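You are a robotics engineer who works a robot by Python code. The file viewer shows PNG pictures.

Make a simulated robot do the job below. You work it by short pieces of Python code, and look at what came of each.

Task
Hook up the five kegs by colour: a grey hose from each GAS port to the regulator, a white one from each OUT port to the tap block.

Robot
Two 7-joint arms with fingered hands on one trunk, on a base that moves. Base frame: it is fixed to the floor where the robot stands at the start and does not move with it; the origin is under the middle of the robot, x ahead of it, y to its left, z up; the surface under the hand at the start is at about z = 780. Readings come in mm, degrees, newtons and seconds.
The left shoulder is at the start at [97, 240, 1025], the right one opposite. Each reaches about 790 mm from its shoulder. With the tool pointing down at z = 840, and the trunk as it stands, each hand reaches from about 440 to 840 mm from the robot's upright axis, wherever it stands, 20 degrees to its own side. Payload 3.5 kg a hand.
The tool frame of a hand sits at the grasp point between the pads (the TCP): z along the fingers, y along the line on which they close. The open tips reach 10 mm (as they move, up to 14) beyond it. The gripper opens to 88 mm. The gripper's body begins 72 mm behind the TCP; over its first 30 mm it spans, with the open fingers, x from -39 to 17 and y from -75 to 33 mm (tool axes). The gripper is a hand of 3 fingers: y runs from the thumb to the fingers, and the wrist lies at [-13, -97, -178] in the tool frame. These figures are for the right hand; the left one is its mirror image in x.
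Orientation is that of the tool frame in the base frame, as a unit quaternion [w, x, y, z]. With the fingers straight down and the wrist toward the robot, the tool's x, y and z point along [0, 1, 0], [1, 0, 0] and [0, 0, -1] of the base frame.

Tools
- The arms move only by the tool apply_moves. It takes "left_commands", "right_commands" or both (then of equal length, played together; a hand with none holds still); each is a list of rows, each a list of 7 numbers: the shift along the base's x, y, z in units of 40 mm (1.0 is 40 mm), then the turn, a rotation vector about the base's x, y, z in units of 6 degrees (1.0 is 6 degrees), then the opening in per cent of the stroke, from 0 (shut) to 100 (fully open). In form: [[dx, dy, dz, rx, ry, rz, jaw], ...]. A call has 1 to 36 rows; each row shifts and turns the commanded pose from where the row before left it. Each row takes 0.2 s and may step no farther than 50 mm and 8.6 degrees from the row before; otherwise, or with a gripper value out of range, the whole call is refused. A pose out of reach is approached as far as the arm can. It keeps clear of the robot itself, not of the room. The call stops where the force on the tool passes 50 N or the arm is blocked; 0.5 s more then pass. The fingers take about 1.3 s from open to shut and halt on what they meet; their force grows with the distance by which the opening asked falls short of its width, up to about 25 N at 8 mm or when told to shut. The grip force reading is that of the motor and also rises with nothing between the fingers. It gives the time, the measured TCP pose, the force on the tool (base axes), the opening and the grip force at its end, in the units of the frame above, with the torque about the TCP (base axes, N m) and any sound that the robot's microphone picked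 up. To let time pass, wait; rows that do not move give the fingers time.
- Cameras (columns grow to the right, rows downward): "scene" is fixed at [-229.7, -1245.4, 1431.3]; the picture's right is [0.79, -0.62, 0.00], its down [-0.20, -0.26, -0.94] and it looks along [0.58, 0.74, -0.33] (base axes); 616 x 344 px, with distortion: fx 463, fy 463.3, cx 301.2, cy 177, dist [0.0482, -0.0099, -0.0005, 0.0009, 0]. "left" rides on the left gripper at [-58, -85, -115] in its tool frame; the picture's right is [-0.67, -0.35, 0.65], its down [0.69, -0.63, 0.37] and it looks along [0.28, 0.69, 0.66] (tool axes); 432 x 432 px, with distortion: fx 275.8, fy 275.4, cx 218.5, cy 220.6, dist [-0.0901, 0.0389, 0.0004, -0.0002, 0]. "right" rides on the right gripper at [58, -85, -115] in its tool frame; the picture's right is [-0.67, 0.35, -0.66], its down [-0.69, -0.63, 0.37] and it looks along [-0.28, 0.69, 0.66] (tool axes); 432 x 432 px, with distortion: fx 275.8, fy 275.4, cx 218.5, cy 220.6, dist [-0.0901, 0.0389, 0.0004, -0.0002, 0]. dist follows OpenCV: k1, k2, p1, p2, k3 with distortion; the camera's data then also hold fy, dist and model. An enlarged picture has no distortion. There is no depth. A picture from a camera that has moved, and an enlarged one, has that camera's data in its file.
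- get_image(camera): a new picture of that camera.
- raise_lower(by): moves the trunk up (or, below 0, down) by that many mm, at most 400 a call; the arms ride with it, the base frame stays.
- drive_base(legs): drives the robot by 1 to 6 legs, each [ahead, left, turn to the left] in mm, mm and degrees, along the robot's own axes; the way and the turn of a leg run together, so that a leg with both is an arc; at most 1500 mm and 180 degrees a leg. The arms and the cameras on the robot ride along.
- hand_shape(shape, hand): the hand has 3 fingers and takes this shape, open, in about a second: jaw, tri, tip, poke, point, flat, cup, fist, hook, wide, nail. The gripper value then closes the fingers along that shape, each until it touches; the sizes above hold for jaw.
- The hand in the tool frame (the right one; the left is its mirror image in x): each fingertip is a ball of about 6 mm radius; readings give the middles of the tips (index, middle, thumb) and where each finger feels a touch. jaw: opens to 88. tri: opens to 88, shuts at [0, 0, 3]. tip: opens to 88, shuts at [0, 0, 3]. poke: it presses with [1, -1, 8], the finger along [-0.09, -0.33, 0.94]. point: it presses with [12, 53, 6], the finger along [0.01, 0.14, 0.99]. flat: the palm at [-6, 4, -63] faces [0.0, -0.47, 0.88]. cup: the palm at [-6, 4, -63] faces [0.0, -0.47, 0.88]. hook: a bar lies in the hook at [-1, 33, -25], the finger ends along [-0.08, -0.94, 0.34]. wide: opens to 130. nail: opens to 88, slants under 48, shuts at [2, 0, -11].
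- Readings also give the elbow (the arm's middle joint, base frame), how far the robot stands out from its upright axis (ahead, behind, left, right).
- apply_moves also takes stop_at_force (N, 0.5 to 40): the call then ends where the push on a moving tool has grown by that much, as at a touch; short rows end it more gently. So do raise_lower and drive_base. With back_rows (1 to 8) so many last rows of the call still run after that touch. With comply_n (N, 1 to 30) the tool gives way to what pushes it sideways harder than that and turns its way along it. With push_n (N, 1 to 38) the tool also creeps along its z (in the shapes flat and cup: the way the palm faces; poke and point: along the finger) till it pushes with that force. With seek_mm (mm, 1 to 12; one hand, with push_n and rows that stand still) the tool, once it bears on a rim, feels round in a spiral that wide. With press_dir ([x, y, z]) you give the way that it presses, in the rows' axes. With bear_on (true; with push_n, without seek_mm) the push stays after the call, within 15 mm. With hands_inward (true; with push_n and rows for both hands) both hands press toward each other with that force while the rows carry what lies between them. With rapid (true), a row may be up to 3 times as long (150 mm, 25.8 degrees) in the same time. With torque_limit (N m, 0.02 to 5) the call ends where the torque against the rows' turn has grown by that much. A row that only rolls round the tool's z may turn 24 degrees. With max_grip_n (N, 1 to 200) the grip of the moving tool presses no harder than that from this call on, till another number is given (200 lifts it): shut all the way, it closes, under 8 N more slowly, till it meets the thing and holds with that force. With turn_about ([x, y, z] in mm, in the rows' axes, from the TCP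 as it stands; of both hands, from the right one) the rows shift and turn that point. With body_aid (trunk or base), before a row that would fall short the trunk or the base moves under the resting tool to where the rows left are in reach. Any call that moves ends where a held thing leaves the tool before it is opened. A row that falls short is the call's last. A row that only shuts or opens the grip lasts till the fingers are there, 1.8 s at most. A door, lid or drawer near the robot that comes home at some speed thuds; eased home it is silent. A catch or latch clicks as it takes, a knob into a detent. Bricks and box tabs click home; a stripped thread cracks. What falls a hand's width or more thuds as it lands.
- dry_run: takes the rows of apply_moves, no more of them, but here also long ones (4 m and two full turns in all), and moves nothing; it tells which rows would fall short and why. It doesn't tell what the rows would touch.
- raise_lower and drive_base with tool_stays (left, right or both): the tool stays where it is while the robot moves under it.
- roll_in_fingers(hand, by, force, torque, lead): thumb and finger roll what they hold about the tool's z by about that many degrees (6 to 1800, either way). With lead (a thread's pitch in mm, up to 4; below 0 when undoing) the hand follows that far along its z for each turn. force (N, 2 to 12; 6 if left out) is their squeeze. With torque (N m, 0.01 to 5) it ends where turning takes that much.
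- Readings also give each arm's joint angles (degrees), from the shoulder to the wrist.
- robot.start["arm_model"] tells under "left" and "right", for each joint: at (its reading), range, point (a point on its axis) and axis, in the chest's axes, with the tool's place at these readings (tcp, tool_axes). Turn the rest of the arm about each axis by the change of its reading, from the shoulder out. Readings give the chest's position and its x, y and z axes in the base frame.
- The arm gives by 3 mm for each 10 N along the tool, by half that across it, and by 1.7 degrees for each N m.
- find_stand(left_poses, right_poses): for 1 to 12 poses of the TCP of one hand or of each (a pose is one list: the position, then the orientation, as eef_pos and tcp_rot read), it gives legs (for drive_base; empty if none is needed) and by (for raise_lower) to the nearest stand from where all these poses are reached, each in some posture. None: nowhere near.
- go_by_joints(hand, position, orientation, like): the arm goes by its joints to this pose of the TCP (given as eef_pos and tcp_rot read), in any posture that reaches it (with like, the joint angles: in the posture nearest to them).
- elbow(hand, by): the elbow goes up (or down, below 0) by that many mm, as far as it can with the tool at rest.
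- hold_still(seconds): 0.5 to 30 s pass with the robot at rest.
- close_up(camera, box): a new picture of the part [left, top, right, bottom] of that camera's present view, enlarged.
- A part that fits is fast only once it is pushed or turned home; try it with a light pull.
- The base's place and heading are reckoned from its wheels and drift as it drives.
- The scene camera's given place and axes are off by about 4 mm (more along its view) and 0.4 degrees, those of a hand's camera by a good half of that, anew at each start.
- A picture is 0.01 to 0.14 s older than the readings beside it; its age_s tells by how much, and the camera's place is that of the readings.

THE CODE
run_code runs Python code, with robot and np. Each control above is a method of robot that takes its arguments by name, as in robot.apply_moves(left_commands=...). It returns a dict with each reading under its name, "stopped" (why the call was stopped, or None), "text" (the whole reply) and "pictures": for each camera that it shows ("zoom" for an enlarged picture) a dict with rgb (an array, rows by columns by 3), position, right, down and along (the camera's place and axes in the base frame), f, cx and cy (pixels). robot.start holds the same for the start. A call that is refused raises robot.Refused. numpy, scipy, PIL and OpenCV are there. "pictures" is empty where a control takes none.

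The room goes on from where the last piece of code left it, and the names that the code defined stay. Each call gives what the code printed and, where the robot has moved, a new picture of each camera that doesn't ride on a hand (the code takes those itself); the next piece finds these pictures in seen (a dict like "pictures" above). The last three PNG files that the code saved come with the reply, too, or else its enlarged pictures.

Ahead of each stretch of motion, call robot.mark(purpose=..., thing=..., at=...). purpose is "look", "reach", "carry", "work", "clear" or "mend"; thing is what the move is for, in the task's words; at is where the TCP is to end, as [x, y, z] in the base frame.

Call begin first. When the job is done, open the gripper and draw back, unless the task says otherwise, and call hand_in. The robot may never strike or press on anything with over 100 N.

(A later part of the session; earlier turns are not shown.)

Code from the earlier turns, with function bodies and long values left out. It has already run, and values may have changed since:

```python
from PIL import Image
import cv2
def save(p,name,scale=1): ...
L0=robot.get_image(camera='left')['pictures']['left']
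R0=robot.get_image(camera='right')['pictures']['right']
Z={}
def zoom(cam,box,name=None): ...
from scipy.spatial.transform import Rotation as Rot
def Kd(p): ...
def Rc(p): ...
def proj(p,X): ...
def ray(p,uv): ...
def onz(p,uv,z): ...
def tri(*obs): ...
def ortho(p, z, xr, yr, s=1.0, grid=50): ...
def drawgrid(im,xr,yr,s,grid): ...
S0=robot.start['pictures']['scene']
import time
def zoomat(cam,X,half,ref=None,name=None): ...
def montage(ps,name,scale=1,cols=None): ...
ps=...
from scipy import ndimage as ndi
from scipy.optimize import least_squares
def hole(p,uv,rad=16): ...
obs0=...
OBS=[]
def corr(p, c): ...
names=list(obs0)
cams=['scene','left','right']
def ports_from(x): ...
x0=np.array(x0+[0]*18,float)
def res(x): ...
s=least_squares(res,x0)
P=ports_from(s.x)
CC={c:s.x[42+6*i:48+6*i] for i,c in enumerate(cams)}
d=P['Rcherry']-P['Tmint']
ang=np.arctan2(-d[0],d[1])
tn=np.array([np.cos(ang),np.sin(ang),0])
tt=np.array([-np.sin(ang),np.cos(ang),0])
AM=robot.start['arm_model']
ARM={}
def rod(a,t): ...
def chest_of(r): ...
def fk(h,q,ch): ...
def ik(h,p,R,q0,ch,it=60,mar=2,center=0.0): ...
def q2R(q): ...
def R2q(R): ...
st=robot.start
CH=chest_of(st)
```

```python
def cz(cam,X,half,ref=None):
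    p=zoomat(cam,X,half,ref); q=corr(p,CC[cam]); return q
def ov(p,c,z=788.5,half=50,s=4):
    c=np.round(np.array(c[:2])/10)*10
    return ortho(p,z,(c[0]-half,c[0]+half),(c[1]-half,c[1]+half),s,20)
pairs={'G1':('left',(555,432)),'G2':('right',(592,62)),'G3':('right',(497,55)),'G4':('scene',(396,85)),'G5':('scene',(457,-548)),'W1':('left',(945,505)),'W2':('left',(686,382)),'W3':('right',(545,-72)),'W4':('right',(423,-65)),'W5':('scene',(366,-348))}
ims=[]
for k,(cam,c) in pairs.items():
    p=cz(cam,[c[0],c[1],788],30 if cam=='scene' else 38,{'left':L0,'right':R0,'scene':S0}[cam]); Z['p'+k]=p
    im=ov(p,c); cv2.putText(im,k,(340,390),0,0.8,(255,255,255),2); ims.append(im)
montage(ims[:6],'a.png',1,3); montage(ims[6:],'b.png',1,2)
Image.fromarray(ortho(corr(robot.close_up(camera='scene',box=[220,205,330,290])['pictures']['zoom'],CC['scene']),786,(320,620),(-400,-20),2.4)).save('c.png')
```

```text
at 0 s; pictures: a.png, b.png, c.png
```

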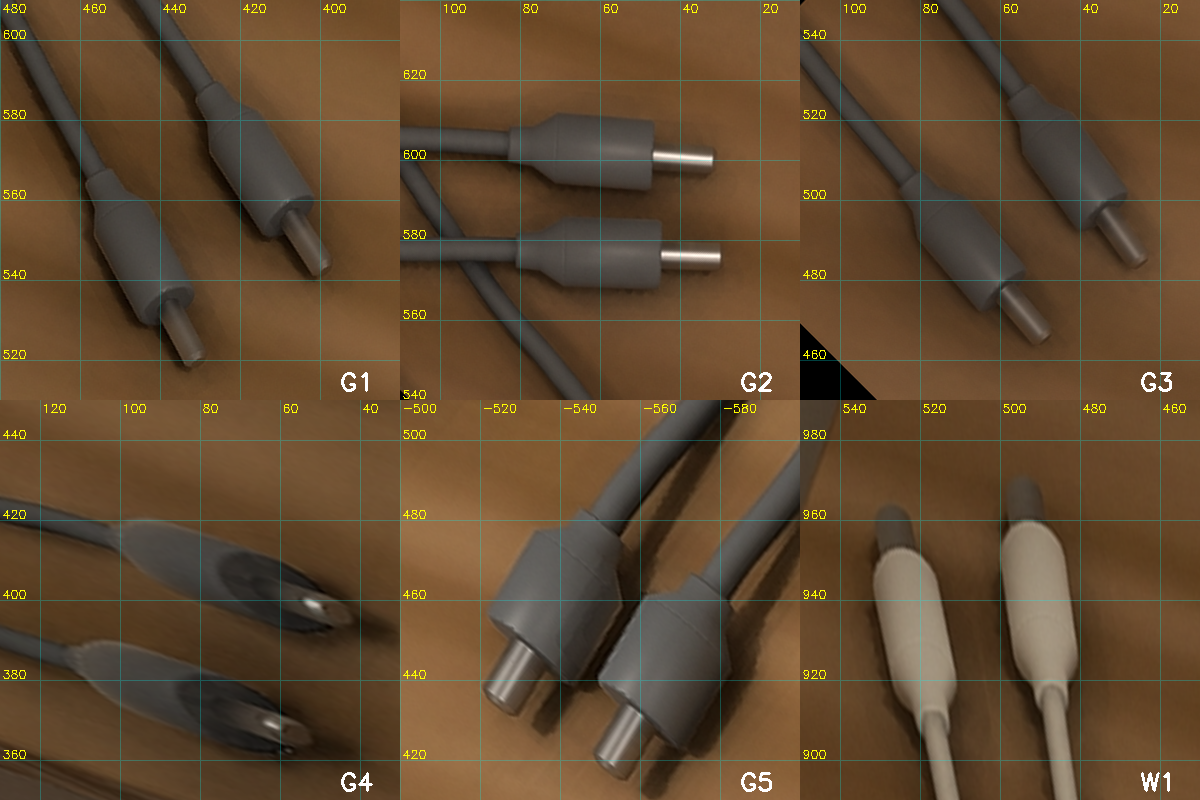

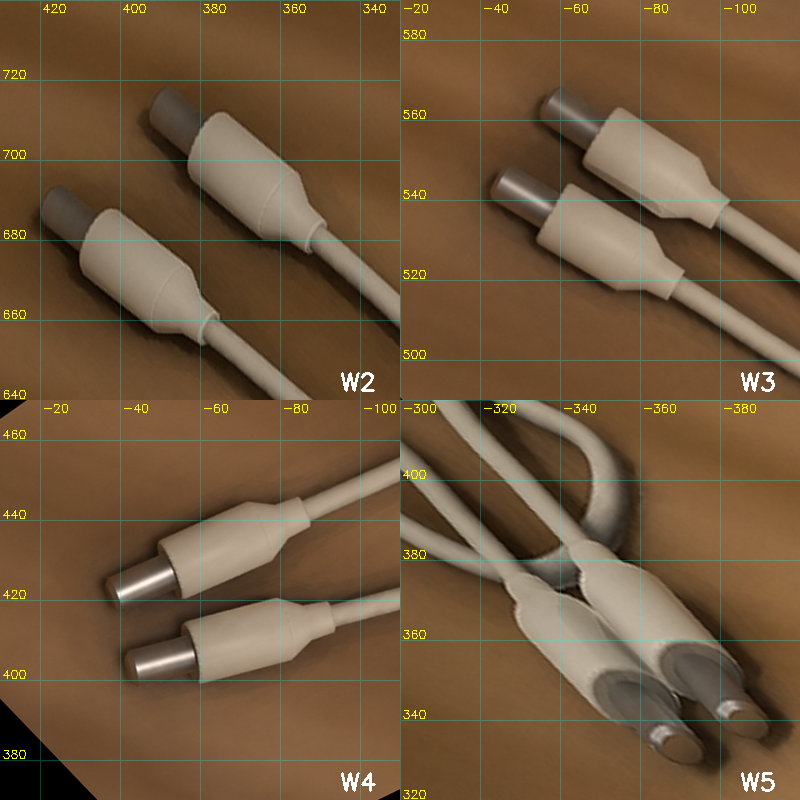

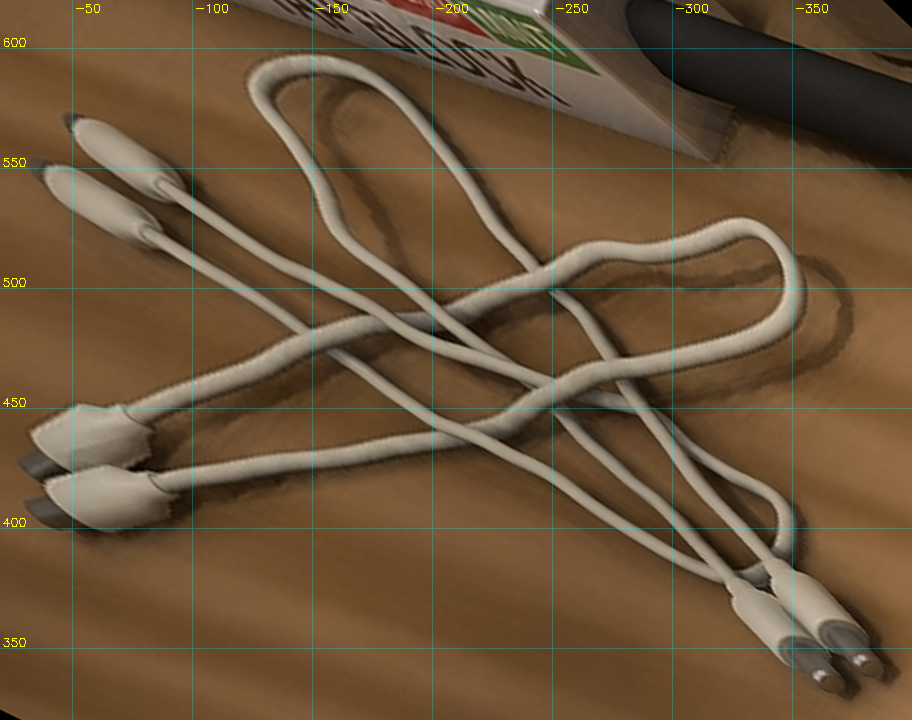

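```python
src=r'''
UP=np.array([0,0,1.])
def unit(v): v=np.asarray(v,float); return v/np.linalg.norm(v)
def hv(deg): return np.array([np.cos(np.radians(deg)),np.sin(np.radians(deg)),0])
def sgn(h,fam): return (-1 if fam=='A' else 1)*(1 if h=='right' else -1)
def grip_axes(h,fam,th):
    s=sgn(h,fam); c,sn=np.cos(np.radians(th)),np.sin(np.radians(th))
    return np.array([s*c,0,sn]),np.array([s*sn,0,-c])   # d (pin), e (up at pick) in tool frame
def tips_shut(h):
    m=1 if h=='right' else -1
    return np.array([[5*m,6,3],[-9*m,6,3],[0,-7,3.]])
def face_tool(h,fam,th,front=9.0,low=2.0):
    d,e=grip_axes(h,fam,th); T=tips_shut(h)
    return d*((T@d).max()+front)+e*((T@e).min()+low)
def R_from(dt,et,dw,ew):
    A=np.array([dt,et,np.cross(dt,et)]).T; B=np.array([dw,ew,np.cross(dw,ew)]).T
    return B@A.T
def pick_pose(h,fam,th,face,yaw):
    d,e=grip_axes(h,fam,th); R=R_from(d,e,hv(yaw),UP)
    return np.asarray(face,float)-R@face_tool(h,fam,th),R
def ins_pose(h,fam,th,face,yaw,ft=None,dt=None):
    d,e=grip_axes(h,fam,th)
    if dt is not None: d=unit(dt); e=unit(e-d*(e@d))
    R=R_from(d,e,-UP,-hv(yaw))
    return np.asarray(face,float)-R@(face_tool(h,fam,th) if ft is None else ft),R
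# zero-config model
Z0={}
for h in ('left','right'):
    p,R,pts,axs=fk(h,np.zeros(7),(np.zeros(3),np.eye(3))); Z0[h]=dict(p=p,R=R,pts=pts,axs=axs,wt=(pts[5]-p)@R)
def rodv(a,t):
    K=np.array([[0,-a[2],a[1]],[a[2],0,-a[0]],[-a[1],a[0],0]]); t=np.asarray(t)[...,None,None]
    return np.eye(3)+np.sin(t)*K+(1-np.cos(t))*(K@K)
def fk4(h,q):
    z=Z0[h]; N=len(q); R=np.tile(np.eye(3),(N,1,1)); t=np.zeros((N,3)); P=[];A=[]
    for i in range(4):
        P.append(R@z['pts'][i]+t); A.append(R@z['axs'][i]); Ri=rodv(z['axs'][i],q[:,i])
        t=t+np.einsum('nij,nj->ni',R,z['pts'][i]-Ri@z['pts'][i]); R=R@Ri
    return R@z['pts'][5]+t,R,np.stack(P,1),np.stack(A,1)
_rs=np.random.RandomState(0)
def ik_all(h,p,R,ch,N=150):
    z=Z0[h]; rg=ARM[h]['rng']; Rl=ch[1].T@R; W=ch[1].T@(p+R@z['wt']-ch[0])
    q=np.radians(rg[:4,0]+(rg[:4,1]-rg[:4,0])*np.random.RandomState(1).rand(N,4))
    for it in range(25):
        w,R4,Pp,A=fk4(h,q); e=(W-w)/300; J=np.cross(A,w[:,None]-Pp).transpose(0,2,1)/300
        n=np.linalg.norm(e,axis=1,keepdims=True); e=e*np.minimum(1,0.5/np.maximum(n,1e-9))
        q=q+np.einsum('nji,nj->ni',J,np.linalg.solve(J@J.transpose(0,2,1)+1e-3*np.eye(3),e[...,None])[...,0])
        q=np.clip(q,np.radians(rg[:4,0]),np.radians(rg[:4,1]))
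    w,R4,Pp,A=fk4(h,q); ok=np.linalg.norm(W-w,axis=1)<1.5
    q,R4,Pp=q[ok],R4[ok],Pp[ok]
    if not len(q): return np.zeros((0,7)),np.zeros((0,3))
    M=R4.transpose(0,2,1)@(Rl@z['R'].T); a5,a6,a7=z['axs'][4:7]
    v=M@a7; c56=a5@a6; cr=np.cross(a5,a6)
    al=(c56*(a6@a7)-v@a5)/(c56**2-1); be=(c56*(v@a5)-a6@a7)/(c56**2-1)
    g2=(1-al**2-be**2-2*al*be*c56)/(cr@cr); ok=g2>=0; out=[];el=[]
    def ang(a,u,w):
        u=u-(u@a)[...,None]*a; w=w-(w@a)[...,None]*a
        return np.arctan2(np.cross(u,w)@a,(u*w).sum(-1))
    for s in (1,-1):
        c=al[:,None]*a5+be[:,None]*a6+s*np.sqrt(np.maximum(g2,0))[:,None]*cr
        q6=ang(a6,np.tile(a7,(len(c),1)),c); q5=ang(a5,c,v)
        M7=(rodv(a5,q5)@rodv(a6,q6)).transpose(0,2,1)@M; u=unit(np.cross(a7,[1,0,0]))
        q7=ang(a7,np.tile(u,(len(c),1)),M7@u)
        Q=np.degrees(np.c_[q,q5,q6,q7]); k=ok&np.all((Q>=rg[:,0])&(Q<=rg[:,1]),1)
        out.append(Q[k]); el.append(Pp[k,3]@ch[1].T+ch[0])
    return np.vstack(out),np.vstack(el)
def margin(h,Q):
    rg=ARM[h]['rng']; return np.minimum(Q-rg[:,0],rg[:,1]-Q).min(-1)
def good(h,Q,E,ch):
    El=(E-ch[0])@ch[1]; side=El[:,1]*(1 if h=='left' else -1)
    return ((E[:,2]>870)|(E@tn<200))&((side>210)|(El[:,0]>220))
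def slerpR(R0,R1,t): return Rot.from_rotvec(Rot.from_matrix(R1@R0.T).as_rotvec()*t).as_matrix()@R0
def chain(h,poses,ch,q0=None,N=150,jump=28):
    # bottleneck joint margin along a list of poses
    prev=None;hist=[]
    for k,(p,R) in enumerate(poses):
        Q,E=ik_all(h,p,R,ch,N)
        if len(Q): g=good(h,Q,E,ch); Q,E=Q[g],E[g]
        if not len(Q): return -1-(len(poses)-k),None
        m=np.minimum(margin(h,Q),30)
        if prev is None:
            val=m.copy(); cost=np.zeros(len(Q)); bp=None
            if q0 is not None: val[np.abs(Q-q0).max(1)>jump]=-99
        else:
            D=np.abs(Q[:,None]-prev[0][None]); okk=D.max(2)<jump
            V=np.where(okk,np.minimum(prev[1][None],m[:,None]),-99); C=prev[2][None]+np.sqrt((D**2).sum(2))
            bp=np.argmax(V-0.02*C,1); val=V[np.arange(len(Q)),bp]; cost=C[np.arange(len(Q)),bp]
        if val.max()<-50: return -1-(len(poses)-k),None
        prev=(Q,val,cost); hist.append((Q,E,bp))
    i=np.argmax(val-0.02*cost); best=val[i]; path=[]
    for Q,E,bp in hist[::-1]:
        path.append(np.r_[Q[i],E[i]])
        if bp is not None: i=bp[i]
    return best,np.array(path[::-1])
def seg(a,b,n=None):
    ang=np.degrees(Rot.from_matrix(b[1]@a[1].T).magnitude()); n=n or int(max(ang/8,np.linalg.norm(b[0]-a[0])/40))+1
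    return [(a[0]+(b[0]-a[0])*t,slerpR(a[1],b[1],t)) for t in np.arange(1,n+1)/n]
'''
open('/workdir/kin.py','w').write(src); exec(src)
PL={'G1':([535,440],-153),'G2':([576,45],-92),'G3':([478,58],-137),'G4':([402,64],-106),'G5':([446,-534],150),'W1':([957,494],8),'W2':([682,405],50),'W3':([537,-58],60),'W4':([428,-52],112),'W5':([345,-348],-135)}
t0=time.time()
for k,(f,yaw) in PL.items():
    o=[]
    for h in ('left','right'):
        for fam in 'AB':
            p,R=pick_pose(h,fam,30,[f[0],f[1],788.5],yaw); Q,E=ik_all(h,p,R,CH)
            if len(Q): g=good(h,Q,E,CH); Q=Q[g]
            o.append('%s%s %3d'%(h[0],fam,margin(h,Q).max() if len(Q) else -1))
    print(k,o)
for k in ('Rcherry','Rvanilla','Tginger','Tmint','Gsoda','Gginger','Gcherry','Gmint','Ovanilla'):
    o=[]
    for h in ('left','right'):
        for fam in 'AB':
            s=''
            for dy in (-40,-20,0,20,40):
                p,R=ins_pose(h,fam,30,P[k],-18.6+dy); Q,E=ik_all(h,p,R,CH,60)
                if len(Q): g=good(h,Q,E,CH); Q=Q[g]
                s+='%3d'%(margin(h,Q).max() if len(Q) else -1)
            o.append(h[0]+fam+s)
    print('%9s'%k,o)
print(time.time()-t0)
```

```text
G1 ['lA  32', 'lB  -1', 'rA  -1', 'rB  -1']
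G2 ['lA  37', 'lB  35', 'rA  28', 'rB  -1']
G3 ['lA  34', 'lB  37', 'rA  14', 'rB  -1']
G4 ['lA  45', 'lB   4', 'rA  20', 'rB  21']
G5 ['lA  -1', 'lB  -1', 'rA  41', 'rB  18']
W1 ['lA  -1', 'lB  -1', 'rA  -1', 'rB  -1']
W2 ['lA  58', 'lB  33', 'rA  -1', 'rB  -1']
W3 ['lA  40', 'lB  -1', 'rA  57', 'rB  19']
W4 ['lA  23', 'lB  23', 'rA  56', 'rB  11']
W5 ['lA  -1', 'lB  19', 'rA   2', 'rB  38']
  Rcherry ['lA 57 22 29 41 36', 'lB -1 37 67 60 54', 'rA -1 -1 -1 -1 -1', 'rB -1 -1 31 40 41']
 Rvanilla ['lA 26 30 37 24 -1', 'lB 32 63 60 53 54', 'rA -1 -1 26 41 38', 'rB 46 51 45 47 57']
  Tginger ['lA 26 30 24 -1 -1', 'lB 38 55 56 50 40', 'rA -1 24 31 38 35', 'rB 46 36 32 37 49']
    Tmint ['lA 12 -1 -1 -1 -1', 'lB -1 28 26 17  0', 'rA 19 25 29 21 16', 'rB 21 18 22 33 48']
    Gsoda ['lA 43 52 36 15 -1', 'lB -1 -1 -1 32 49', 'rA -1 -1 -1 -1 -1', 'rB -1 -1 -1 -1 -1']
  Gginger ['lA 54 37 28 -1 -1', 'lB -1 -1 24 50 54', 'rA -1 -1 -1 -1 24', 'rB -1 21 43 40 -1']
  Gcherry ['lA 39 28 22 -1 -1', 'lB -1 -1 47 51 42', 'rA -1 -1 17 37 33', 'rB 53 64 60 66 59']
    Gmint ['lA 28 -1 -1 -1 -1', 'lB -1 -1 23 26 -1', 'rA -1 30 39 39 32', 'rB 56 49 50 60 64']
 Ovanilla ['lA -1 -1 -1 -1 -1', 'lB -1 -1 -1 -1 -1', 'rA 29 26 35 24 31', 'rB 33 34 44 59 61']
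7.383411645889282
at 0 s; pictures: none, as the robot has not moved
```

```python
def test(h,fam,face,yaw,port,iy,ch,th=30,N=100):
    a=pick_pose(h,fam,th,[face[0],face[1],788.5],yaw); b=ins_pose(h,fam,th,P[port] if isinstance(port,str) else port,iy)
    a1=(a[0]+[0,0,70],a[1]); b1=(b[0]+[0,0,50],b[1])
    poses=[a]+seg(a,a1)+seg(a1,b1)+seg(b1,b)
    return chain(h,poses,ch,N=N)
for k,port in (('G2','Rginger'),('G2','Gginger'),('G4','Rginger'),('W4','Tcherry')):
  for h,fam in (('left','A'),('left','B'),('right','A'),('right','B')):
    for dy in (-20,0,20):
        v,path=test(h,fam,*PL[k],port,-18.6+dy,CH)
        if path is not None: print(k,port,h,fam,dy,round(v),path[0].round(),path[-1].round())
```

```text
G2 Rginger left A 0 11 [ 105.   28. -108.   39.  -63.  120.  -30.  421.  241. 1035.] [ 125.   16. -125.   80. -153.   88.   -3.  404.  157. 1114.]
G2 Rginger left A 20 19 [ 105.   28. -108.   39.  -63.  120.  -30.  421.  241. 1035.] [ 121.    5. -122.   58. -145.  105.  -15.  393.  107. 1075.]
G2 Rginger left B -20 30 [  99.   61.  -96.  110.   51.  -41.  121.  370.  400. 1058.] [  99.   44.  -93.   65.  -16.   44.    7.  406.  327. 1033.]
G2 Rginger left B 0 30 [ 54.  40. -33. 109.  63. -80.  88. 313. 377. 852.] [ 66.  31. -33.  82.  87. -51. -80. 361. 320. 879.]
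G2 Rginger left B 20 30 [ 108.   59. -108.  110.   44.  -35.  132.  376.  383. 1092.] [ 114.   43. -112.   91.    2.  -28.   58.  408.  303. 1099.]
G2 Rginger right A 20 18 [ 120.    3. -109.   62. -137.  101. -132.  388.  -98. 1074.] [ 121.    5. -122.   59. -146.  103.  -15.  393. -109. 1076.]
G2 Gginger left A -20 26 [ 107.   28. -112.   39.  -59.  119.  -31.  421.  237. 1039.] [ 127.   30. -118.   60. -137.   48.  -29.  404.  221. 1148.]
G2 Gginger left B 0 9 [  87.   60.  -81.  110. -149.   48.  -93.  361.  412. 1016.] [ 117.   28. -118.   26. -149.  -54. -130.  417.  225. 1095.]
G2 Gginger left B 20 30 [ 54.  40. -33. 109.  63. -80.  88. 313. 377. 852.] [ 92.  24. -27.  52.  74. -56. -66. 417. 243. 992.]
G4 Rginger left A 0 11 [ 112.   51. -109.   99.  -57.   87.   -7.  395.  342. 1098.] [ 125.   16. -125.   80. -153.   88.   -3.  404.  157. 1114.]
G4 Rginger left A 20 19 [ 104.   53.  -98.   99.  -67.   93.   -3.  392.  360. 1066.] [ 121.    5. -122.   58. -145.  105.  -15.  393.  107. 1075.]
G4 Rginger left B -20 0 [ 33.  47. -26. 140.  69. -87.  86. 218. 432. 823.] [  70.   24.  -20.   64.  114.  -78. -106.  375.  284.  885.]
G4 Rginger left B 0 0 [ 33.  47. -26. 140.  69. -87.  86. 218. 432. 823.] [ 66.  31. -33.  82.  87. -51. -80. 361. 320. 879.]
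G4 Rginger left B 20 0 [ 33.  47. -26. 140.  69. -87.  86. 218. 432. 823.] [ 72.  36. -49.  91.  45. -46. -26. 374. 330. 907.]
G4 Rginger right A 20 18 [ 125.   -2. -102.   83. -137.  127. -112.  367.  -66. 1092.] [ 121.    5. -122.   59. -146.  103.  -15.  393. -109. 1076.]
G4 Rginger right B 20 18 [ 109.   -1.  -94.   43.  -94.  135.   41.  383.  -90. 1016.] [ 123.   37. -127.   89.  -17.  -28.   88.  407. -266. 1134.]
W4 Tcherry left A -20 9 [ 123.    0. -102.   78. -138.  128. -114.  377.   77. 1085.] [ 121.  -14. -110.   48. -155.   85.  -21.  340.   25. 1045.]
W4 Tcherry left B -20 23 [ 107.    0.  -93.   37.  -97.  138.   38.  387.   96. 1010.] [ 92.  10. -66.  59. -86.  31.  67. 402. 167. 959.]
W4 Tcherry left B 0 23 [ 107.    0.  -93.   37.  -97.  138.   38.  387.   96. 1010.] [ 126.    6. -120.   69.  -12.  -18.   84.  388.  105. 1103.]
W4 Tcherry right A -20 20 [ 111.   44. -108.   88.  -61.   97.  -16.  408. -312. 1088.] [ 122.   32. -127.   87. -143.  127.   -2.  412. -244. 1121.]
W4 Tcherry right A 0 13 [ 111.   44. -108.   88.  -61.   97.  -16.  408. -312. 1088.] [ 128.   37. -134.  104. -148.  111.    9.  400. -263. 1154.]
W4 Tcherry right B -20 8 [  45.   54.  -36.  133.   71.  -73.   80.  264. -448.  873.] [  50.   63.  -39.  124.   32.  -78.   21.  270. -471.  919.]
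W4 Tcherry right B 0 8 [  45.   54.  -36.  133.   71.  -73.   80.  264. -448.  873.] [  43.   73.  -34.  121.   37.  -44.   -6.  234. -504.  948.]
W4 Tcherry right B 20 8 [  45.   54.  -36.  133.   71.  -73.   80.  264. -448.  873.] [  33.   64.  -13.  112.   89.  -42.  -72.  211. -493.  898.]
at 0 s; pictures: none, as the robot has not moved
```

```python
src=r'''
ST=dict(robot.start)
JAW={'left':100.,'right':100.}
def upd(r):
    for k,v in r.items():
        if k not in ('pictures',): ST[k]=v
    return r
def pose(h): return np.array(ST[h+'_eef_pos'],float),q2R(ST[h+'_tcp_rot'])
def show(h,r=None):
    r=r or ST
    print('t',r.get('t'),'stop',r.get('stopped'),h,'p',r[h+'_eef_pos'],'F',r[h+'_force'],'w',r[h+'_grip_width'],'gf',r[h+'_grip_force'],'q',np.round(r[h+'_joint angles']).astype(int).tolist(),'elb',np.round(r[h+'_elbow']).astype(int).tolist())
def extra(r):
    for l in r['text'].split('\n'):
        k=l.split(':')[0]
        if k not in robot.start or k=='stopped': print('   |',l)
def dense(start,wps,blend=35.,rs=5.5):
    # polyline in pose space with rounded corners; rs = mm per degree
    pts=[start]+[(np.asarray(w[0],float),w[1]) for w in wps]
    Ps=[pts[0][0]];Rs=[pts[0][1]];U=[0.]
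    for k,(a,b) in enumerate(zip(pts[:-1],pts[1:])):
        rv=Rot.from_matrix(b[1]@a[1].T).as_rotvec(); L=max(np.linalg.norm(b[0]-a[0]),np.degrees(np.linalg.norm(rv))*rs); n=max(int(np.ceil(L/2)),1)
        for t in np.arange(1,n+1)/n: Ps.append(a[0]+(b[0]-a[0])*t); Rs.append(Rot.from_rotvec(rv*t).as_matrix()@a[1]); U.append(k+t)
    Ps=np.array(Ps);Rs=np.array(Rs);N=len(Ps);P2=Ps.copy();R2=Rs.copy();m=int(blend/2)
    for i in range(N):
        w=min(m,i,N-1-i)
        if w>0:
            P2[i]=Ps[i-w:i+w+1].mean(0); u,_,vt=np.linalg.svd(Rs[i-w:i+w+1].mean(0)); R2[i]=u@vt
    return P2,R2,np.array(U)
def plan(start,wps,jaw0,jaws=None,v=42.,blend=35.,ein=True,eout=True,n=None):
    Ps,Rs,U=dense(start,wps,blend)
    dl=np.maximum(np.linalg.norm(np.diff(Ps,axis=0),axis=1),np.degrees((Rot.from_matrix(Rs[1:])*Rot.from_matrix(Rs[:-1]).inv()).magnitude())*5.5)
    s=np.r_[0,np.cumsum(dl+1e-9)];L=s[-1]
    def prof(n):
        w=np.ones(n)
        for i,f in enumerate((0.35,0.7)):
            if i<n:
                if ein: w[i]=min(w[i],f)
                if eout: w[n-1-i]=min(w[n-1-i],f)
        return w
    if n is None:
        n=1
        while L/prof(n).sum()*prof(n).max()>v: n+=1
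    w=prof(n); ss=np.cumsum(w)/w.sum()*L; out=[]
    J=[jaw0]+list(jaws if jaws is not None else [jaw0]*len(wps))
    for x in ss:
        f=np.interp(x,s,np.arange(len(s))); i=min(int(f),len(s)-2); t=f-i
        out.append((Ps[i]*(1-t)+Ps[i+1]*t,slerpR(Rs[i],Rs[i+1],t),float(np.interp(U[i]*(1-t)+U[i+1]*t,np.arange(len(J)),J))))
    return out
def torows(start,path):
    rows=[];p,R=start
    for p2,R2,j in path:
        rows.append([float(x) for x in np.r_[(p2-p)/40,np.degrees(Rot.from_matrix(R2@R.T).as_rotvec())/6,np.clip(j,0,100)]]); p,R=p2,R2
    return rows
def pct(mm): return mm/88*100
def run(h,rows,**kw):
    r=None
    for i in range(0,len(rows),36):
        r=upd(robot.apply_moves(**{h+'_commands':rows[i:i+36]},**kw)); JAW[h]=rows[min(i+35,len(rows)-1)][6]
        if r['stopped']: break
    show(h); extra(r); return r
def go(h,wps,jaws=None,v=42.,blend=35.,kw={},**k2):
    s=pose(h); path=plan(s,wps,JAW[h],jaws,v,blend,**k2); r=run(h,torows(s,path),**kw)
    p,R=pose(h); print('   err',(p-wps[-1][0]).round(1),'ang %.2f'%np.degrees(Rot.from_matrix(R@wps[-1][1].T).magnitude()),'rows',len(path)); return r
def dry(h,wps):
    s=pose(h); rows=torows(s,[(np.asarray(w[0],float),w[1],JAW[h]) for w in wps])
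    r=robot.dry_run(**{h+'_commands':rows}); print(r['text']); return r
def up(a,z): return (a[0]+np.array([0,0,z]),a[1])
def mark(purpose,thing,at): robot.mark(purpose=purpose,thing=thing,at=[float(round(x,1)) for x in at])
'''
open('/workdir/mot.py','w').write(src); exec(src)
h='left'; fam='B'
a=pick_pose(h,fam,30,[601.4,47,788.5],-93); b=ins_pose(h,fam,30,P['Rginger'],-18.6)
wps=[up(a,70),a,up(a,70),up(b,50),b]
r=dry(h,wps); print([k for k in r if k not in robot.start])
poses=[pose(h)]
for w in wps: poses+=seg(poses[-1],w)
v,path=chain(h,poses,CH,q0=np.array(ST['left_joint angles']),N=400); print(v)
if path is not None: print(path[::2].round())
```

```text
every row is in reach
left fingertips at the last pose, as now bent (base frame): [[670.0, -42.0, 842.0], [677.0, -45.0, 854.0], [703.0, 52.0, 847.0]]
['every row is in reach', 'left fingertips at the last pose, as now bent (base frame)']
5.527169342966488
[[ -19.  111.   95.   92.  158. -143.   79.  138.  511. 1152.]
 [  29.  108.   39.  104.  150. -122.   76.  145.  516. 1139.]
 [  63.   98.    4.  115.  141. -118.   86.  193.  519. 1103.]
 [  67.   87.   -6.  121.  129. -112.   92.  238.  509. 1068.]
 [  69.   77.  -16.  122.  115. -105.   95.  278.  490. 1033.]
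 [  68.   67.  -24.  120.  101.  -99.   96.  311.  462.  992.]
 [  68.   56.  -31.  115.   87.  -91.   94.  335.  426.  952.]
 [  66.   45.  -35.  105.   75.  -82.   90.  350.  383.  912.]
 [  59.   42.  -37.  102.   65.  -74.   84.  329.  378.  874.]
 [  65.   44.  -34.  105.   75.  -83.   89.  349.  380.  907.]
 [  66.   43.  -34.  104.   70.  -79.   74.  353.  373.  906.]
 [  66.   41.  -33.  103.   67.  -75.   57.  355.  364.  901.]
 [  66.   39.  -32.  102.   65.  -71.   40.  355.  355.  894.]
 [  65.   37.  -31.  100.   64.  -66.   21.  356.  348.  889.]
 [  66.   35.  -30.   97.   66.  -62.    1.  358.  341.  886.]
 [  66.   34.  -30.   94.   70.  -59.  -20.  360.  335.  887.]
 [  67.   33.  -30.   91.   76.  -57.  -41.  364.  330.  890.]
 [  69.   33.  -30.   87.   84.  -56.  -63.  370.  324.  896.]
 [  68.   32.  -31.   83.   87.  -54.  -77.  366.  319.  887.]]
at 0 s; pictures: scene
```

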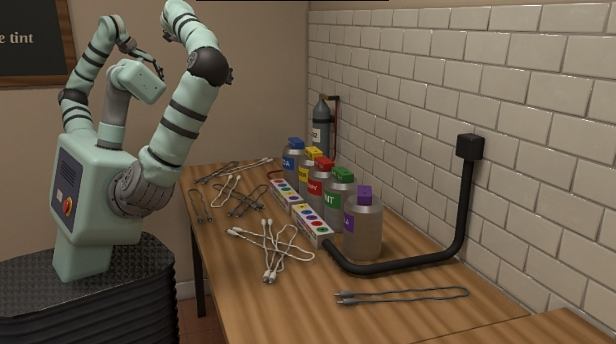

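```python
mark('reach','grey hose for the ginger keg, first plug',a[0])
r=go('left',[up(a,55)],jaws=[pct(27)])
print(ST['left_fingertips'],ST['chest position'],ST['chest axes'])
L1=robot.get_image(camera='left')['pictures']['left']; R1=robot.get_image(camera='right')['pictures']['right']
z=cz('left',[590,58,789],70,L1)
montage([L1,z,R1],'a.png',1.2)
Image.fromarray(ov(z,(590,60),half=50,s=6)).save('b.png')
```

```text
t 4.2 stop None left p [572.2, 104.1, 894.5] F [0.4, 0.4, -0.6] w 30.7 gf 0.1 q [-66, 146, 83, 106, 84, -42, 94] elb [308, 418, 1124]
   | left hand out of reach, approached as far as the arm can: row 14 (row 14: joint 1, 2 at its end (1 is at the shoulder); short by 23.0 mm and 1.0 degrees)
   | left joints allow a turn about the tool's z of: [20.0, 0.0]
   err [-30.   42.3  45.9] ang 3.60 rows 16
[[-4.9, 21.2, 3.3], [9.1, 21.8, 3.1], [-0.1, -23.6, 3.6]] [60.1, 1.0, 1037.6] [[0.9578, -0.0002, -0.2873], [0.0, 1.0, -0.0006], [0.2873, 0.0006, 0.9578]]
at 4 s; pictures: scene, a.png, b.png
```

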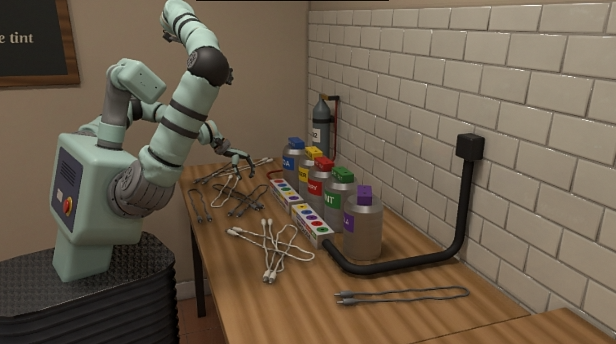

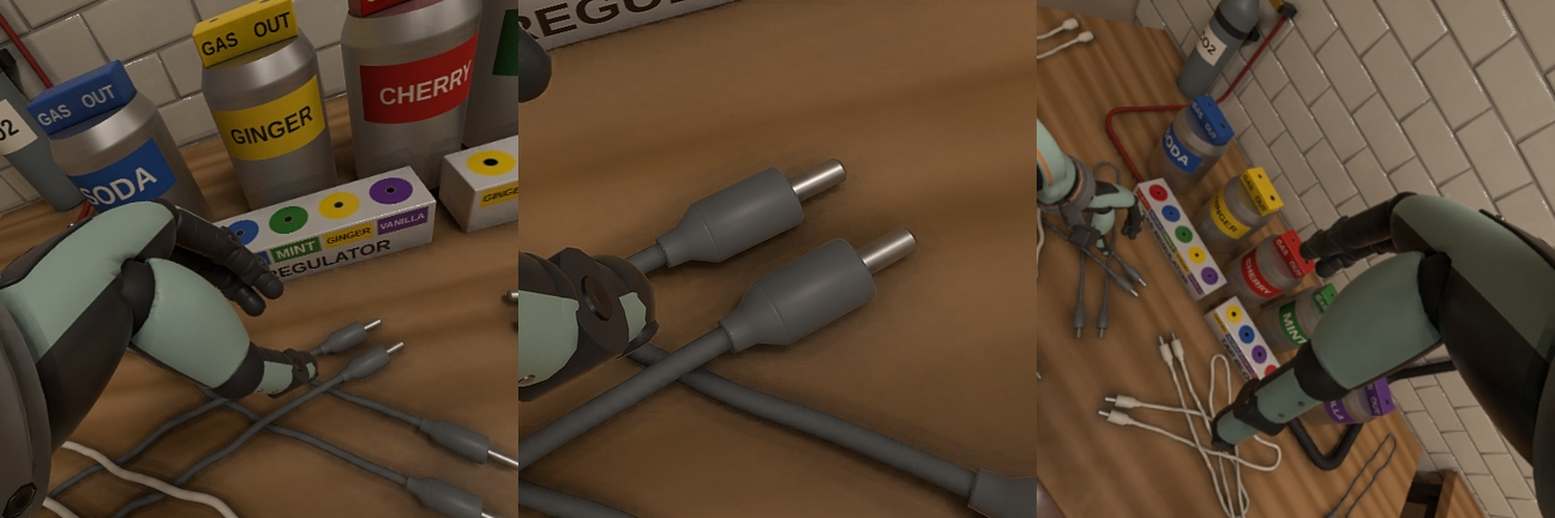

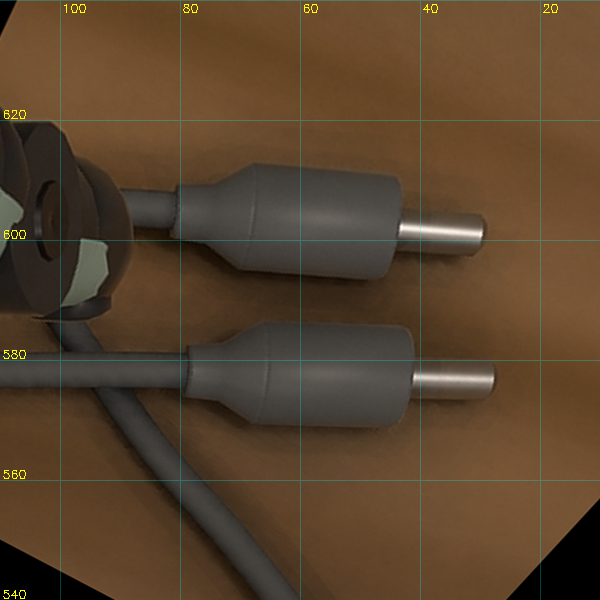

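```python
CH=chest_of(ST)
def jpath(h,q0,q1,ch,n=12):
    out=[]
    for t in np.linspace(0,1,n+1):
        p,R,pts,_=fk(h,np.array(q0)*(1-t)+np.array(q1)*t,ch); out.append(np.r_[p,pts[5],pts[3],p+R@np.array([58*(1 if h=='right' else -1),-85,-115])])
    return np.array(out)
tgt=up(a,70)
Q,E=ik_all('left',*tgt,CH,400); q0=np.array(ST['left_joint angles'])
o=[]
for q,e in zip(Q,E):
    if margin('left',q)<15: continue
    jp=jpath('left',q0,q,CH); dev=np.linalg.norm(jp[:,:3]-np.linspace(jp[0,:3],jp[-1,:3],13),axis=1).max()
    o.append((dev,q,e,jp))
o.sort(key=lambda x:x[0])
for dev,q,e,jp in o[:40:4]: print(round(dev),q.round(),e.round(),'minz',jp[:,2].min().round(),'max n',(jp[:,:3]@tn).max().round())
print(o[0][3].round())
```

```text
360 [ 127.   58. -122.  106.   58.  -23.  122.] [ 367.  359. 1168.] minz 860.0 max n 552.0
360 [ 125.   59. -118.  106.   61.  -25.  119.] [ 367.  366. 1160.] minz 862.0 max n 552.0
360 [ 131.   56. -127.  106.   53.  -19.  129.] [ 366.  348. 1181.] minz 858.0 max n 554.0
361 [ 121.   60. -113.  106.   64.  -28.  115.] [ 368.  376. 1147.] minz 864.0 max n 552.0
361 [ 119.   61. -110.  106.   65.  -30.  113.] [ 368.  380. 1140.] minz 864.0 max n 552.0
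361 [ 116.   62. -106.  107.   67.  -33.  111.] [ 368.  386. 1129.] minz 864.0 max n 552.0
361 [ 114.   62. -104.  107.   68.  -34.  110.] [ 368.  389. 1124.] minz 864.0 max n 551.0
361 [ 113.   62. -102.  107.   69.  -35.  109.] [ 367.  392. 1117.] minz 864.0 max n 551.0
362 [109.  63. -97. 107.  70. -38. 107.] [ 367.  397. 1106.] minz 864.0 max n 551.0
362 [104.  63. -90. 107.  72. -43. 104.] [ 367.  403. 1087.] minz 864.0 max n 551.0
[[ 570.  103.  897.  477.  197. 1051.  309.  418. 1125.  485.  105. 1026.]
 [ 600.  192.  933.  478.  255. 1082.  272.  438. 1164.  503.  168. 1050.]
 [ 613.  282.  970.  469.  319. 1108.  230.  460. 1182.  511.  239. 1078.]
 [ 610.  360.  993.  452.  380. 1119.  191.  484. 1178.  508.  307. 1096.]
 [ 602.  415.  992.  436.  429. 1108.  163.  506. 1155.  502.  361. 1097.]
 [ 600.  435.  969.  431.  455. 1080.  155.  522. 1121.  501.  390. 1079.]
 [ 608.  417.  935.  440.  455. 1043.  166.  530. 1084.  510.  389. 1051.]
 [ 624.  362.  904.  462.  425. 1009.  197.  527. 1054.  526.  357. 1023.]
 [ 635.  283.  882.  487.  373.  986.  241.  512. 1039.  542.  298. 1004.]
 [ 635.  195.  871.  506.  309.  978.  288.  485. 1043.  549.  226.  995.]
 [ 623.  120.  864.  514.  246.  981.  331.  449. 1068.  543.  156.  992.]
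 [ 607.   72.  860.  514.  196.  992.  359.  406. 1112.  529.  102.  990.]
 [ 602.   62.  864.  511.  167. 1011.  367.  359. 1168.  518.   73.  992.]]
at 4 s; pictures: none, as the robot has not moved
```

```python
mark('mend','arm posture for the grey hose plug',tgt[0])
try:
    r=upd(robot.go_by_joints(hand='left',position=[float(x) for x in tgt[0]],orientation=R2q(tgt[1]),like=[109,63,-97,107,70,-38,107])); show('left'); extra(r)
except robot.Refused as e: print('refused',e)
```

```text
t 8.7 stop None left p [601.8, 61.8, 863.8] F [-0.1, -0.4, 0.3] w 30.7 gf 0.1 q [106, 63, -93, 107, 71, -41, 105] elb [368, 400, 1096]
at 9 s; pictures: scene
```

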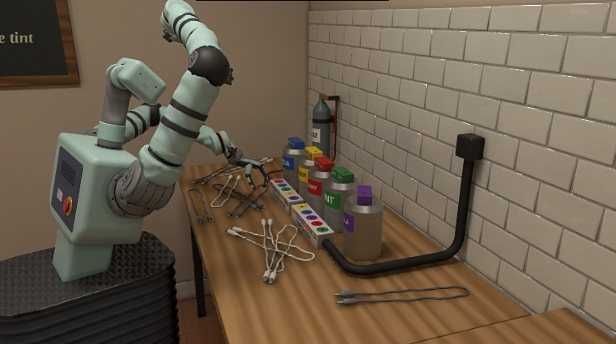

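```python
src=r'''
from scipy.optimize import minimize
DIM={'G':dict(R=8.5,r=3.5,pin=16.,L=24.,T=31.,N=36.,rn=4.5),'W':dict(R=8.5,r=5.,pin=16.,L=24.,T=31.,N=36.,rn=4.5)}
def plug_edges(p,face,d,D,parts='bptc'):
    o=np.asarray(p['position'],float); w=o-face; al=w@d; wp=w-al*d; rho=np.linalg.norm(wp); u=wp/rho; v=np.cross(d,u)
    X=[];T=[]
    def line(s0,r0,s1,r1,n,m=0.12):
        k=(r1-r0)/(s1-s0); c=(r0+k*(al-s0))/rho
        if abs(c)>=1: return
        for sg in (1,-1):
            rad=c*u+sg*np.sqrt(1-c*c)*v; A=face+s0*d+r0*rad; B=face+s1*d+r1*rad
            for t in np.linspace(m,1-m,n): X.append(A+(B-A)*t); T.append(unit(B-A))
    def arc(s,r,a0,a1,n):
        for a in np.radians(np.linspace(a0,a1,n)):
            X.append(face+s*d+r*(np.cos(a)*u+np.sin(a)*v)); T.append(-np.sin(a)*u+np.cos(a)*v)
    front=al>0; slope=abs(al)/rho
    if 'b' in parts: line(-D['L'],D['R'],0,D['R'],12,0.06)
    if 'p' in parts:
        s0=0.5 if front else min((D['R']*0.9)*slope,D['pin']-3)
        line(s0,D['r'],D['pin']-1,D['r'],7)
        arc(D['pin']-0.3,D['r']-0.5,*((115,245) if al>D['pin'] else (-65,65)),7)
    if 't' in parts:
        line(-D['T'],D['rn'],-D['L'],D['R'],3,0.25); line(-D['N'],D['rn'],-D['T'],D['rn'],2,0.25)
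    if 'c' in parts:
        if front: arc(0,D['R'],-75,75,8); arc(0,D['R'],100,125,2); arc(0,D['R'],235,260,2)
        else: arc(0,D['R'],-75,75,12)
    return np.array(X),np.array(T)
def gradim(p,sig):
    key='_g%.2f'%sig
    if key not in p:
        im=np.asarray(p['rgb']).astype(np.float32); lab=np.log(im+12)
        l=lab.mean(-1); ch=np.dstack([l,3*(lab[...,0]-lab[...,2]),3*(lab[...,0]-lab[...,1])]); ch=cv2.GaussianBlur(ch,(0,0),sig)
        p[key]=(cv2.Sobel(ch,cv2.CV_32F,1,0,ksize=3)*sig/8,cv2.Sobel(ch,cv2.CV_32F,0,1,ksize=3)*sig/8)
    return p[key]
def edge_score(p,face,d,D,sig,parts):
    X,T=plug_edges(p,face,d,D,parts); uv=proj(p,X); t=proj(p,X+T*0.5)-uv; t/=np.linalg.norm(t,axis=1)[:,None]+1e-9
    gx,gy=gradim(p,sig); m=uv.astype(np.float32)
    a=cv2.remap(gx,m[:,0:1],m[:,1:2],cv2.INTER_LINEAR)[:,0]; b=cv2.remap(gy,m[:,0:1],m[:,1:2],cv2.INTER_LINEAR)[:,0]
    gn=np.linalg.norm(-a*t[:,1:2]+b*t[:,0:1],axis=1); gt=np.linalg.norm(a*t[:,0:1]+b*t[:,1:2],axis=1)
    return np.mean(np.sqrt(np.maximum(gn-0.7*gt,0)+0.003))
def fit_plug(views,face,d,kind,sp=(4,4,4),sa=(8,8),parts='bptc',nst=12,lam=0.002,frame=None):
    face=np.asarray(face,float); d=unit(d); D=DIM[kind]
    if frame is None: frame=np.eye(3); e1=unit(np.cross(UP,d)) if abs(d[2])<0.9 else unit(np.cross([1,0,0],d))
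    else: e1=unit(frame[:,1]-d*(frame[:,1]@d))
    e2=np.cross(d,e1); sc=np.r_[sp,sa]
    def un(x):
        x=x*sc; dd=unit(d+np.radians(x[3])*e1+np.radians(x[4])*e2); c=face-12*d+frame@x[:3]; return c+12*dd,dd
    def f(x,k):
        fc,dd=un(x); s=0
        for p in views:
            ppm=p['f']/np.linalg.norm(face-np.asarray(p['position'])); s+=edge_score(p,fc,dd,D,round(max(0.9,k*ppm),1),p.get('parts',parts))
        return -s/len(views)+lam*(x@x)
    rs=np.random.RandomState(0); res=[]
    cand=np.vstack([np.zeros(5),rs.randn(500,5)*0.8]); val=np.array([f(x,0.9) for x in cand])
    for x in cand[np.argsort(val)[:nst//2]].tolist()+[np.zeros(5)]:
        x=np.array(x)
        for k,stp in ((0.7,0.3),(0.25,0.1)):
            s=minimize(f,x,args=(k,),method='Nelder-Mead',options=dict(initial_simplex=np.vstack([x,x+stp*np.eye(5)]),xatol=0.005,fatol=1e-5,maxfev=500)); x=s.x
        res.append((s.fun,x))
    res.sort(key=lambda z:z[0]); fc,dd=un(res[0][1]); return fc,dd,-res[0][0]
def draw_plug(p,face,d,kind,im=None,col=(0,255,0)):
    im=np.ascontiguousarray(p['rgb']).astype(np.uint8).copy() if im is None else im
    X,T=plug_edges(p,np.asarray(face,float),unit(d),DIM[kind])
    for u,v in proj(p,X): cv2.circle(im,(int(u*16),int(v*16)),18,col,-1,cv2.LINE_AA,4)
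    return im
def bright(im,g=0.7): return (255*(np.asarray(im)/255.)**g).astype(np.uint8)
def yawof(d): return float(np.degrees(np.arctan2(d[1],d[0])))
def shot(cam): return robot.get_image(camera=cam)['pictures'][cam]
def czmm(cam,X,mm,ref=None):
    ref=ref or shot(cam); c=(np.asarray(X,float)-ref['position'])@Rc(ref).T
    half=max(mm*ref['f']/c[2],ref['rgb'].shape[0]/12); return cz(cam,X,min(half,200),ref)
'''
open('/workdir/fit.py','w').write(src); exec(src)
zl1=z
zl=czmm('left',[590,55,789],45); zs=czmm('scene',[590,55,789],45); zr=Z['pG2']
t0=time.time(); ims=[]
for f0,y0 in (([602,45,788.5],-93),([577,43,788.5],-90)):
    for vs in ([zl],[zl1],[zr],[zl,zl1,zr,zs]):
        fc,dd,sc=fit_plug(vs,f0,hv(y0),'G',sp=(3,3,3 if len(vs)>1 else 0.01),sa=(5,3 if len(vs)>1 else 0.01)); print(len(vs),fc,round(yawof(dd),1),dd[2].round(3),sc.round(3))
    ims.append((fc,dd))
print(time.time()-t0)
montage([draw_plug(p,*ims[1],'G',draw_plug(p,*ims[0],'G')) for p in (zl,zl1,zr,zs)],'a.png',1.2,2)
```

```text
1 [601.4  44.8 788.5] -93.2 0.0 0.346
1 [602.5  45.3 788.5] -94.6 -0.0 0.412
1 [601.5  46.8 788.5] -94.6 0.0 0.42
4 [601.1  45.6 788.7] -93.8 -0.036 0.366
1 [576.6  43.  788.5] -89.9 -0.0 0.314
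1 [577.5  43.6 788.5] -91.8 0.0 0.354
1 [576.6  44.8 788.5] -91.8 -0.0 0.403
4 [576.7  43.8 788.4] -89.8 -0.064 0.353
105.7484860420227
at 9 s; pictures: a.png
```

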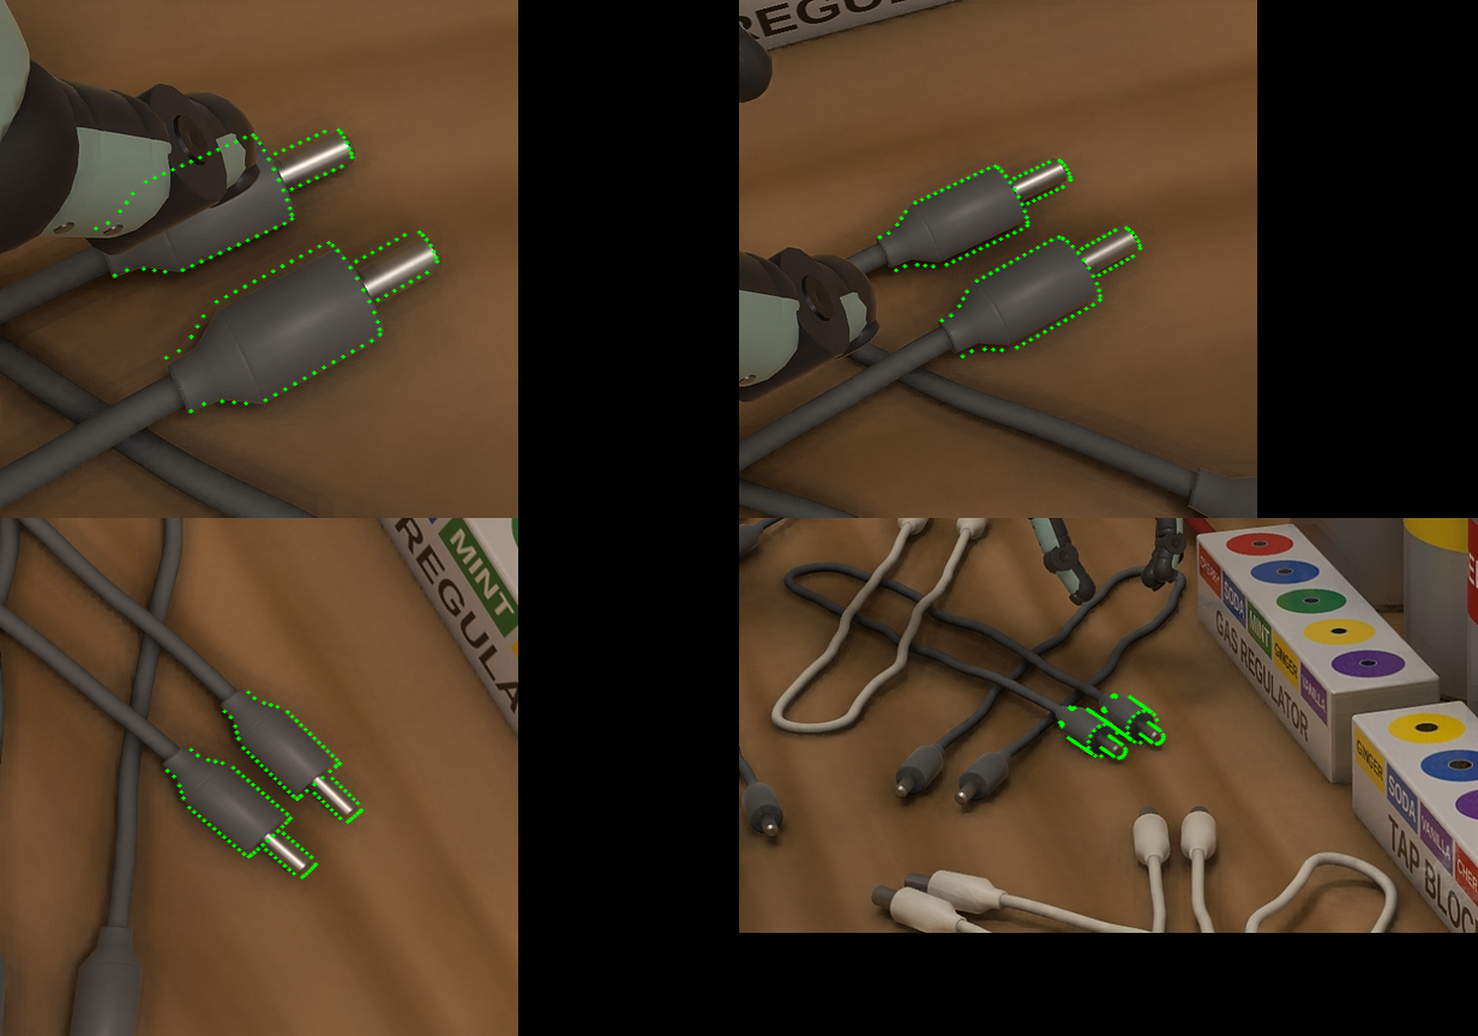

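```python
a=pick_pose('left','B',30,[601.2,45.3,788.6],-93.5)
a=(a[0]+a[1][:,1]*6.5,a[1]); print(a[0])
mark('reach','grey hose for the ginger keg, first plug',a[0])
r=go('left',[up(a,22)],jaws=[pct(21)],v=25,eout=False)
r=go('left',[up(a,0)],v=5,kw=dict(stop_at_force=5),ein=False)
print(ST['left_fingertips'])
zl=czmm('left',[595,55,789],45); zs=czmm('scene',[595,55,795],45)
montage([zl,zs],'a.png',1.2)
```

```text
[608.6  59.7 793.7]
t 9.7 stop None left p [610.2, 59.4, 814.9] F [-0.3, -0.2, -0.3] w 21.7 gf 0.0 q [101, 60, -94, 104, 62, -38, 109] elb [375, 394, 1065]
   | left joints allow a turn about the tool's z of: [140.0, -110.0]
   err [ 1.6 -0.3 -0.8] ang 0.30 rows 3
t 11.4 stop None left p [606.8, 59.9, 794.2] F [-0.1, -0.1, 0.0] w 21.5 gf 0.0 q [98, 59, -93, 103, 58, -37, 110] elb [378, 393, 1050]
   | left joints allow a turn about the tool's z of: [140.0, -110.0]
   err [-1.8  0.2  0.5] ang 0.19 rows 6
[[-5.1, 16.5, 3.3], [8.7, 15.7, 3.1], [0.5, -16.7, 2.7]]
at 11 s; pictures: scene, a.png
```

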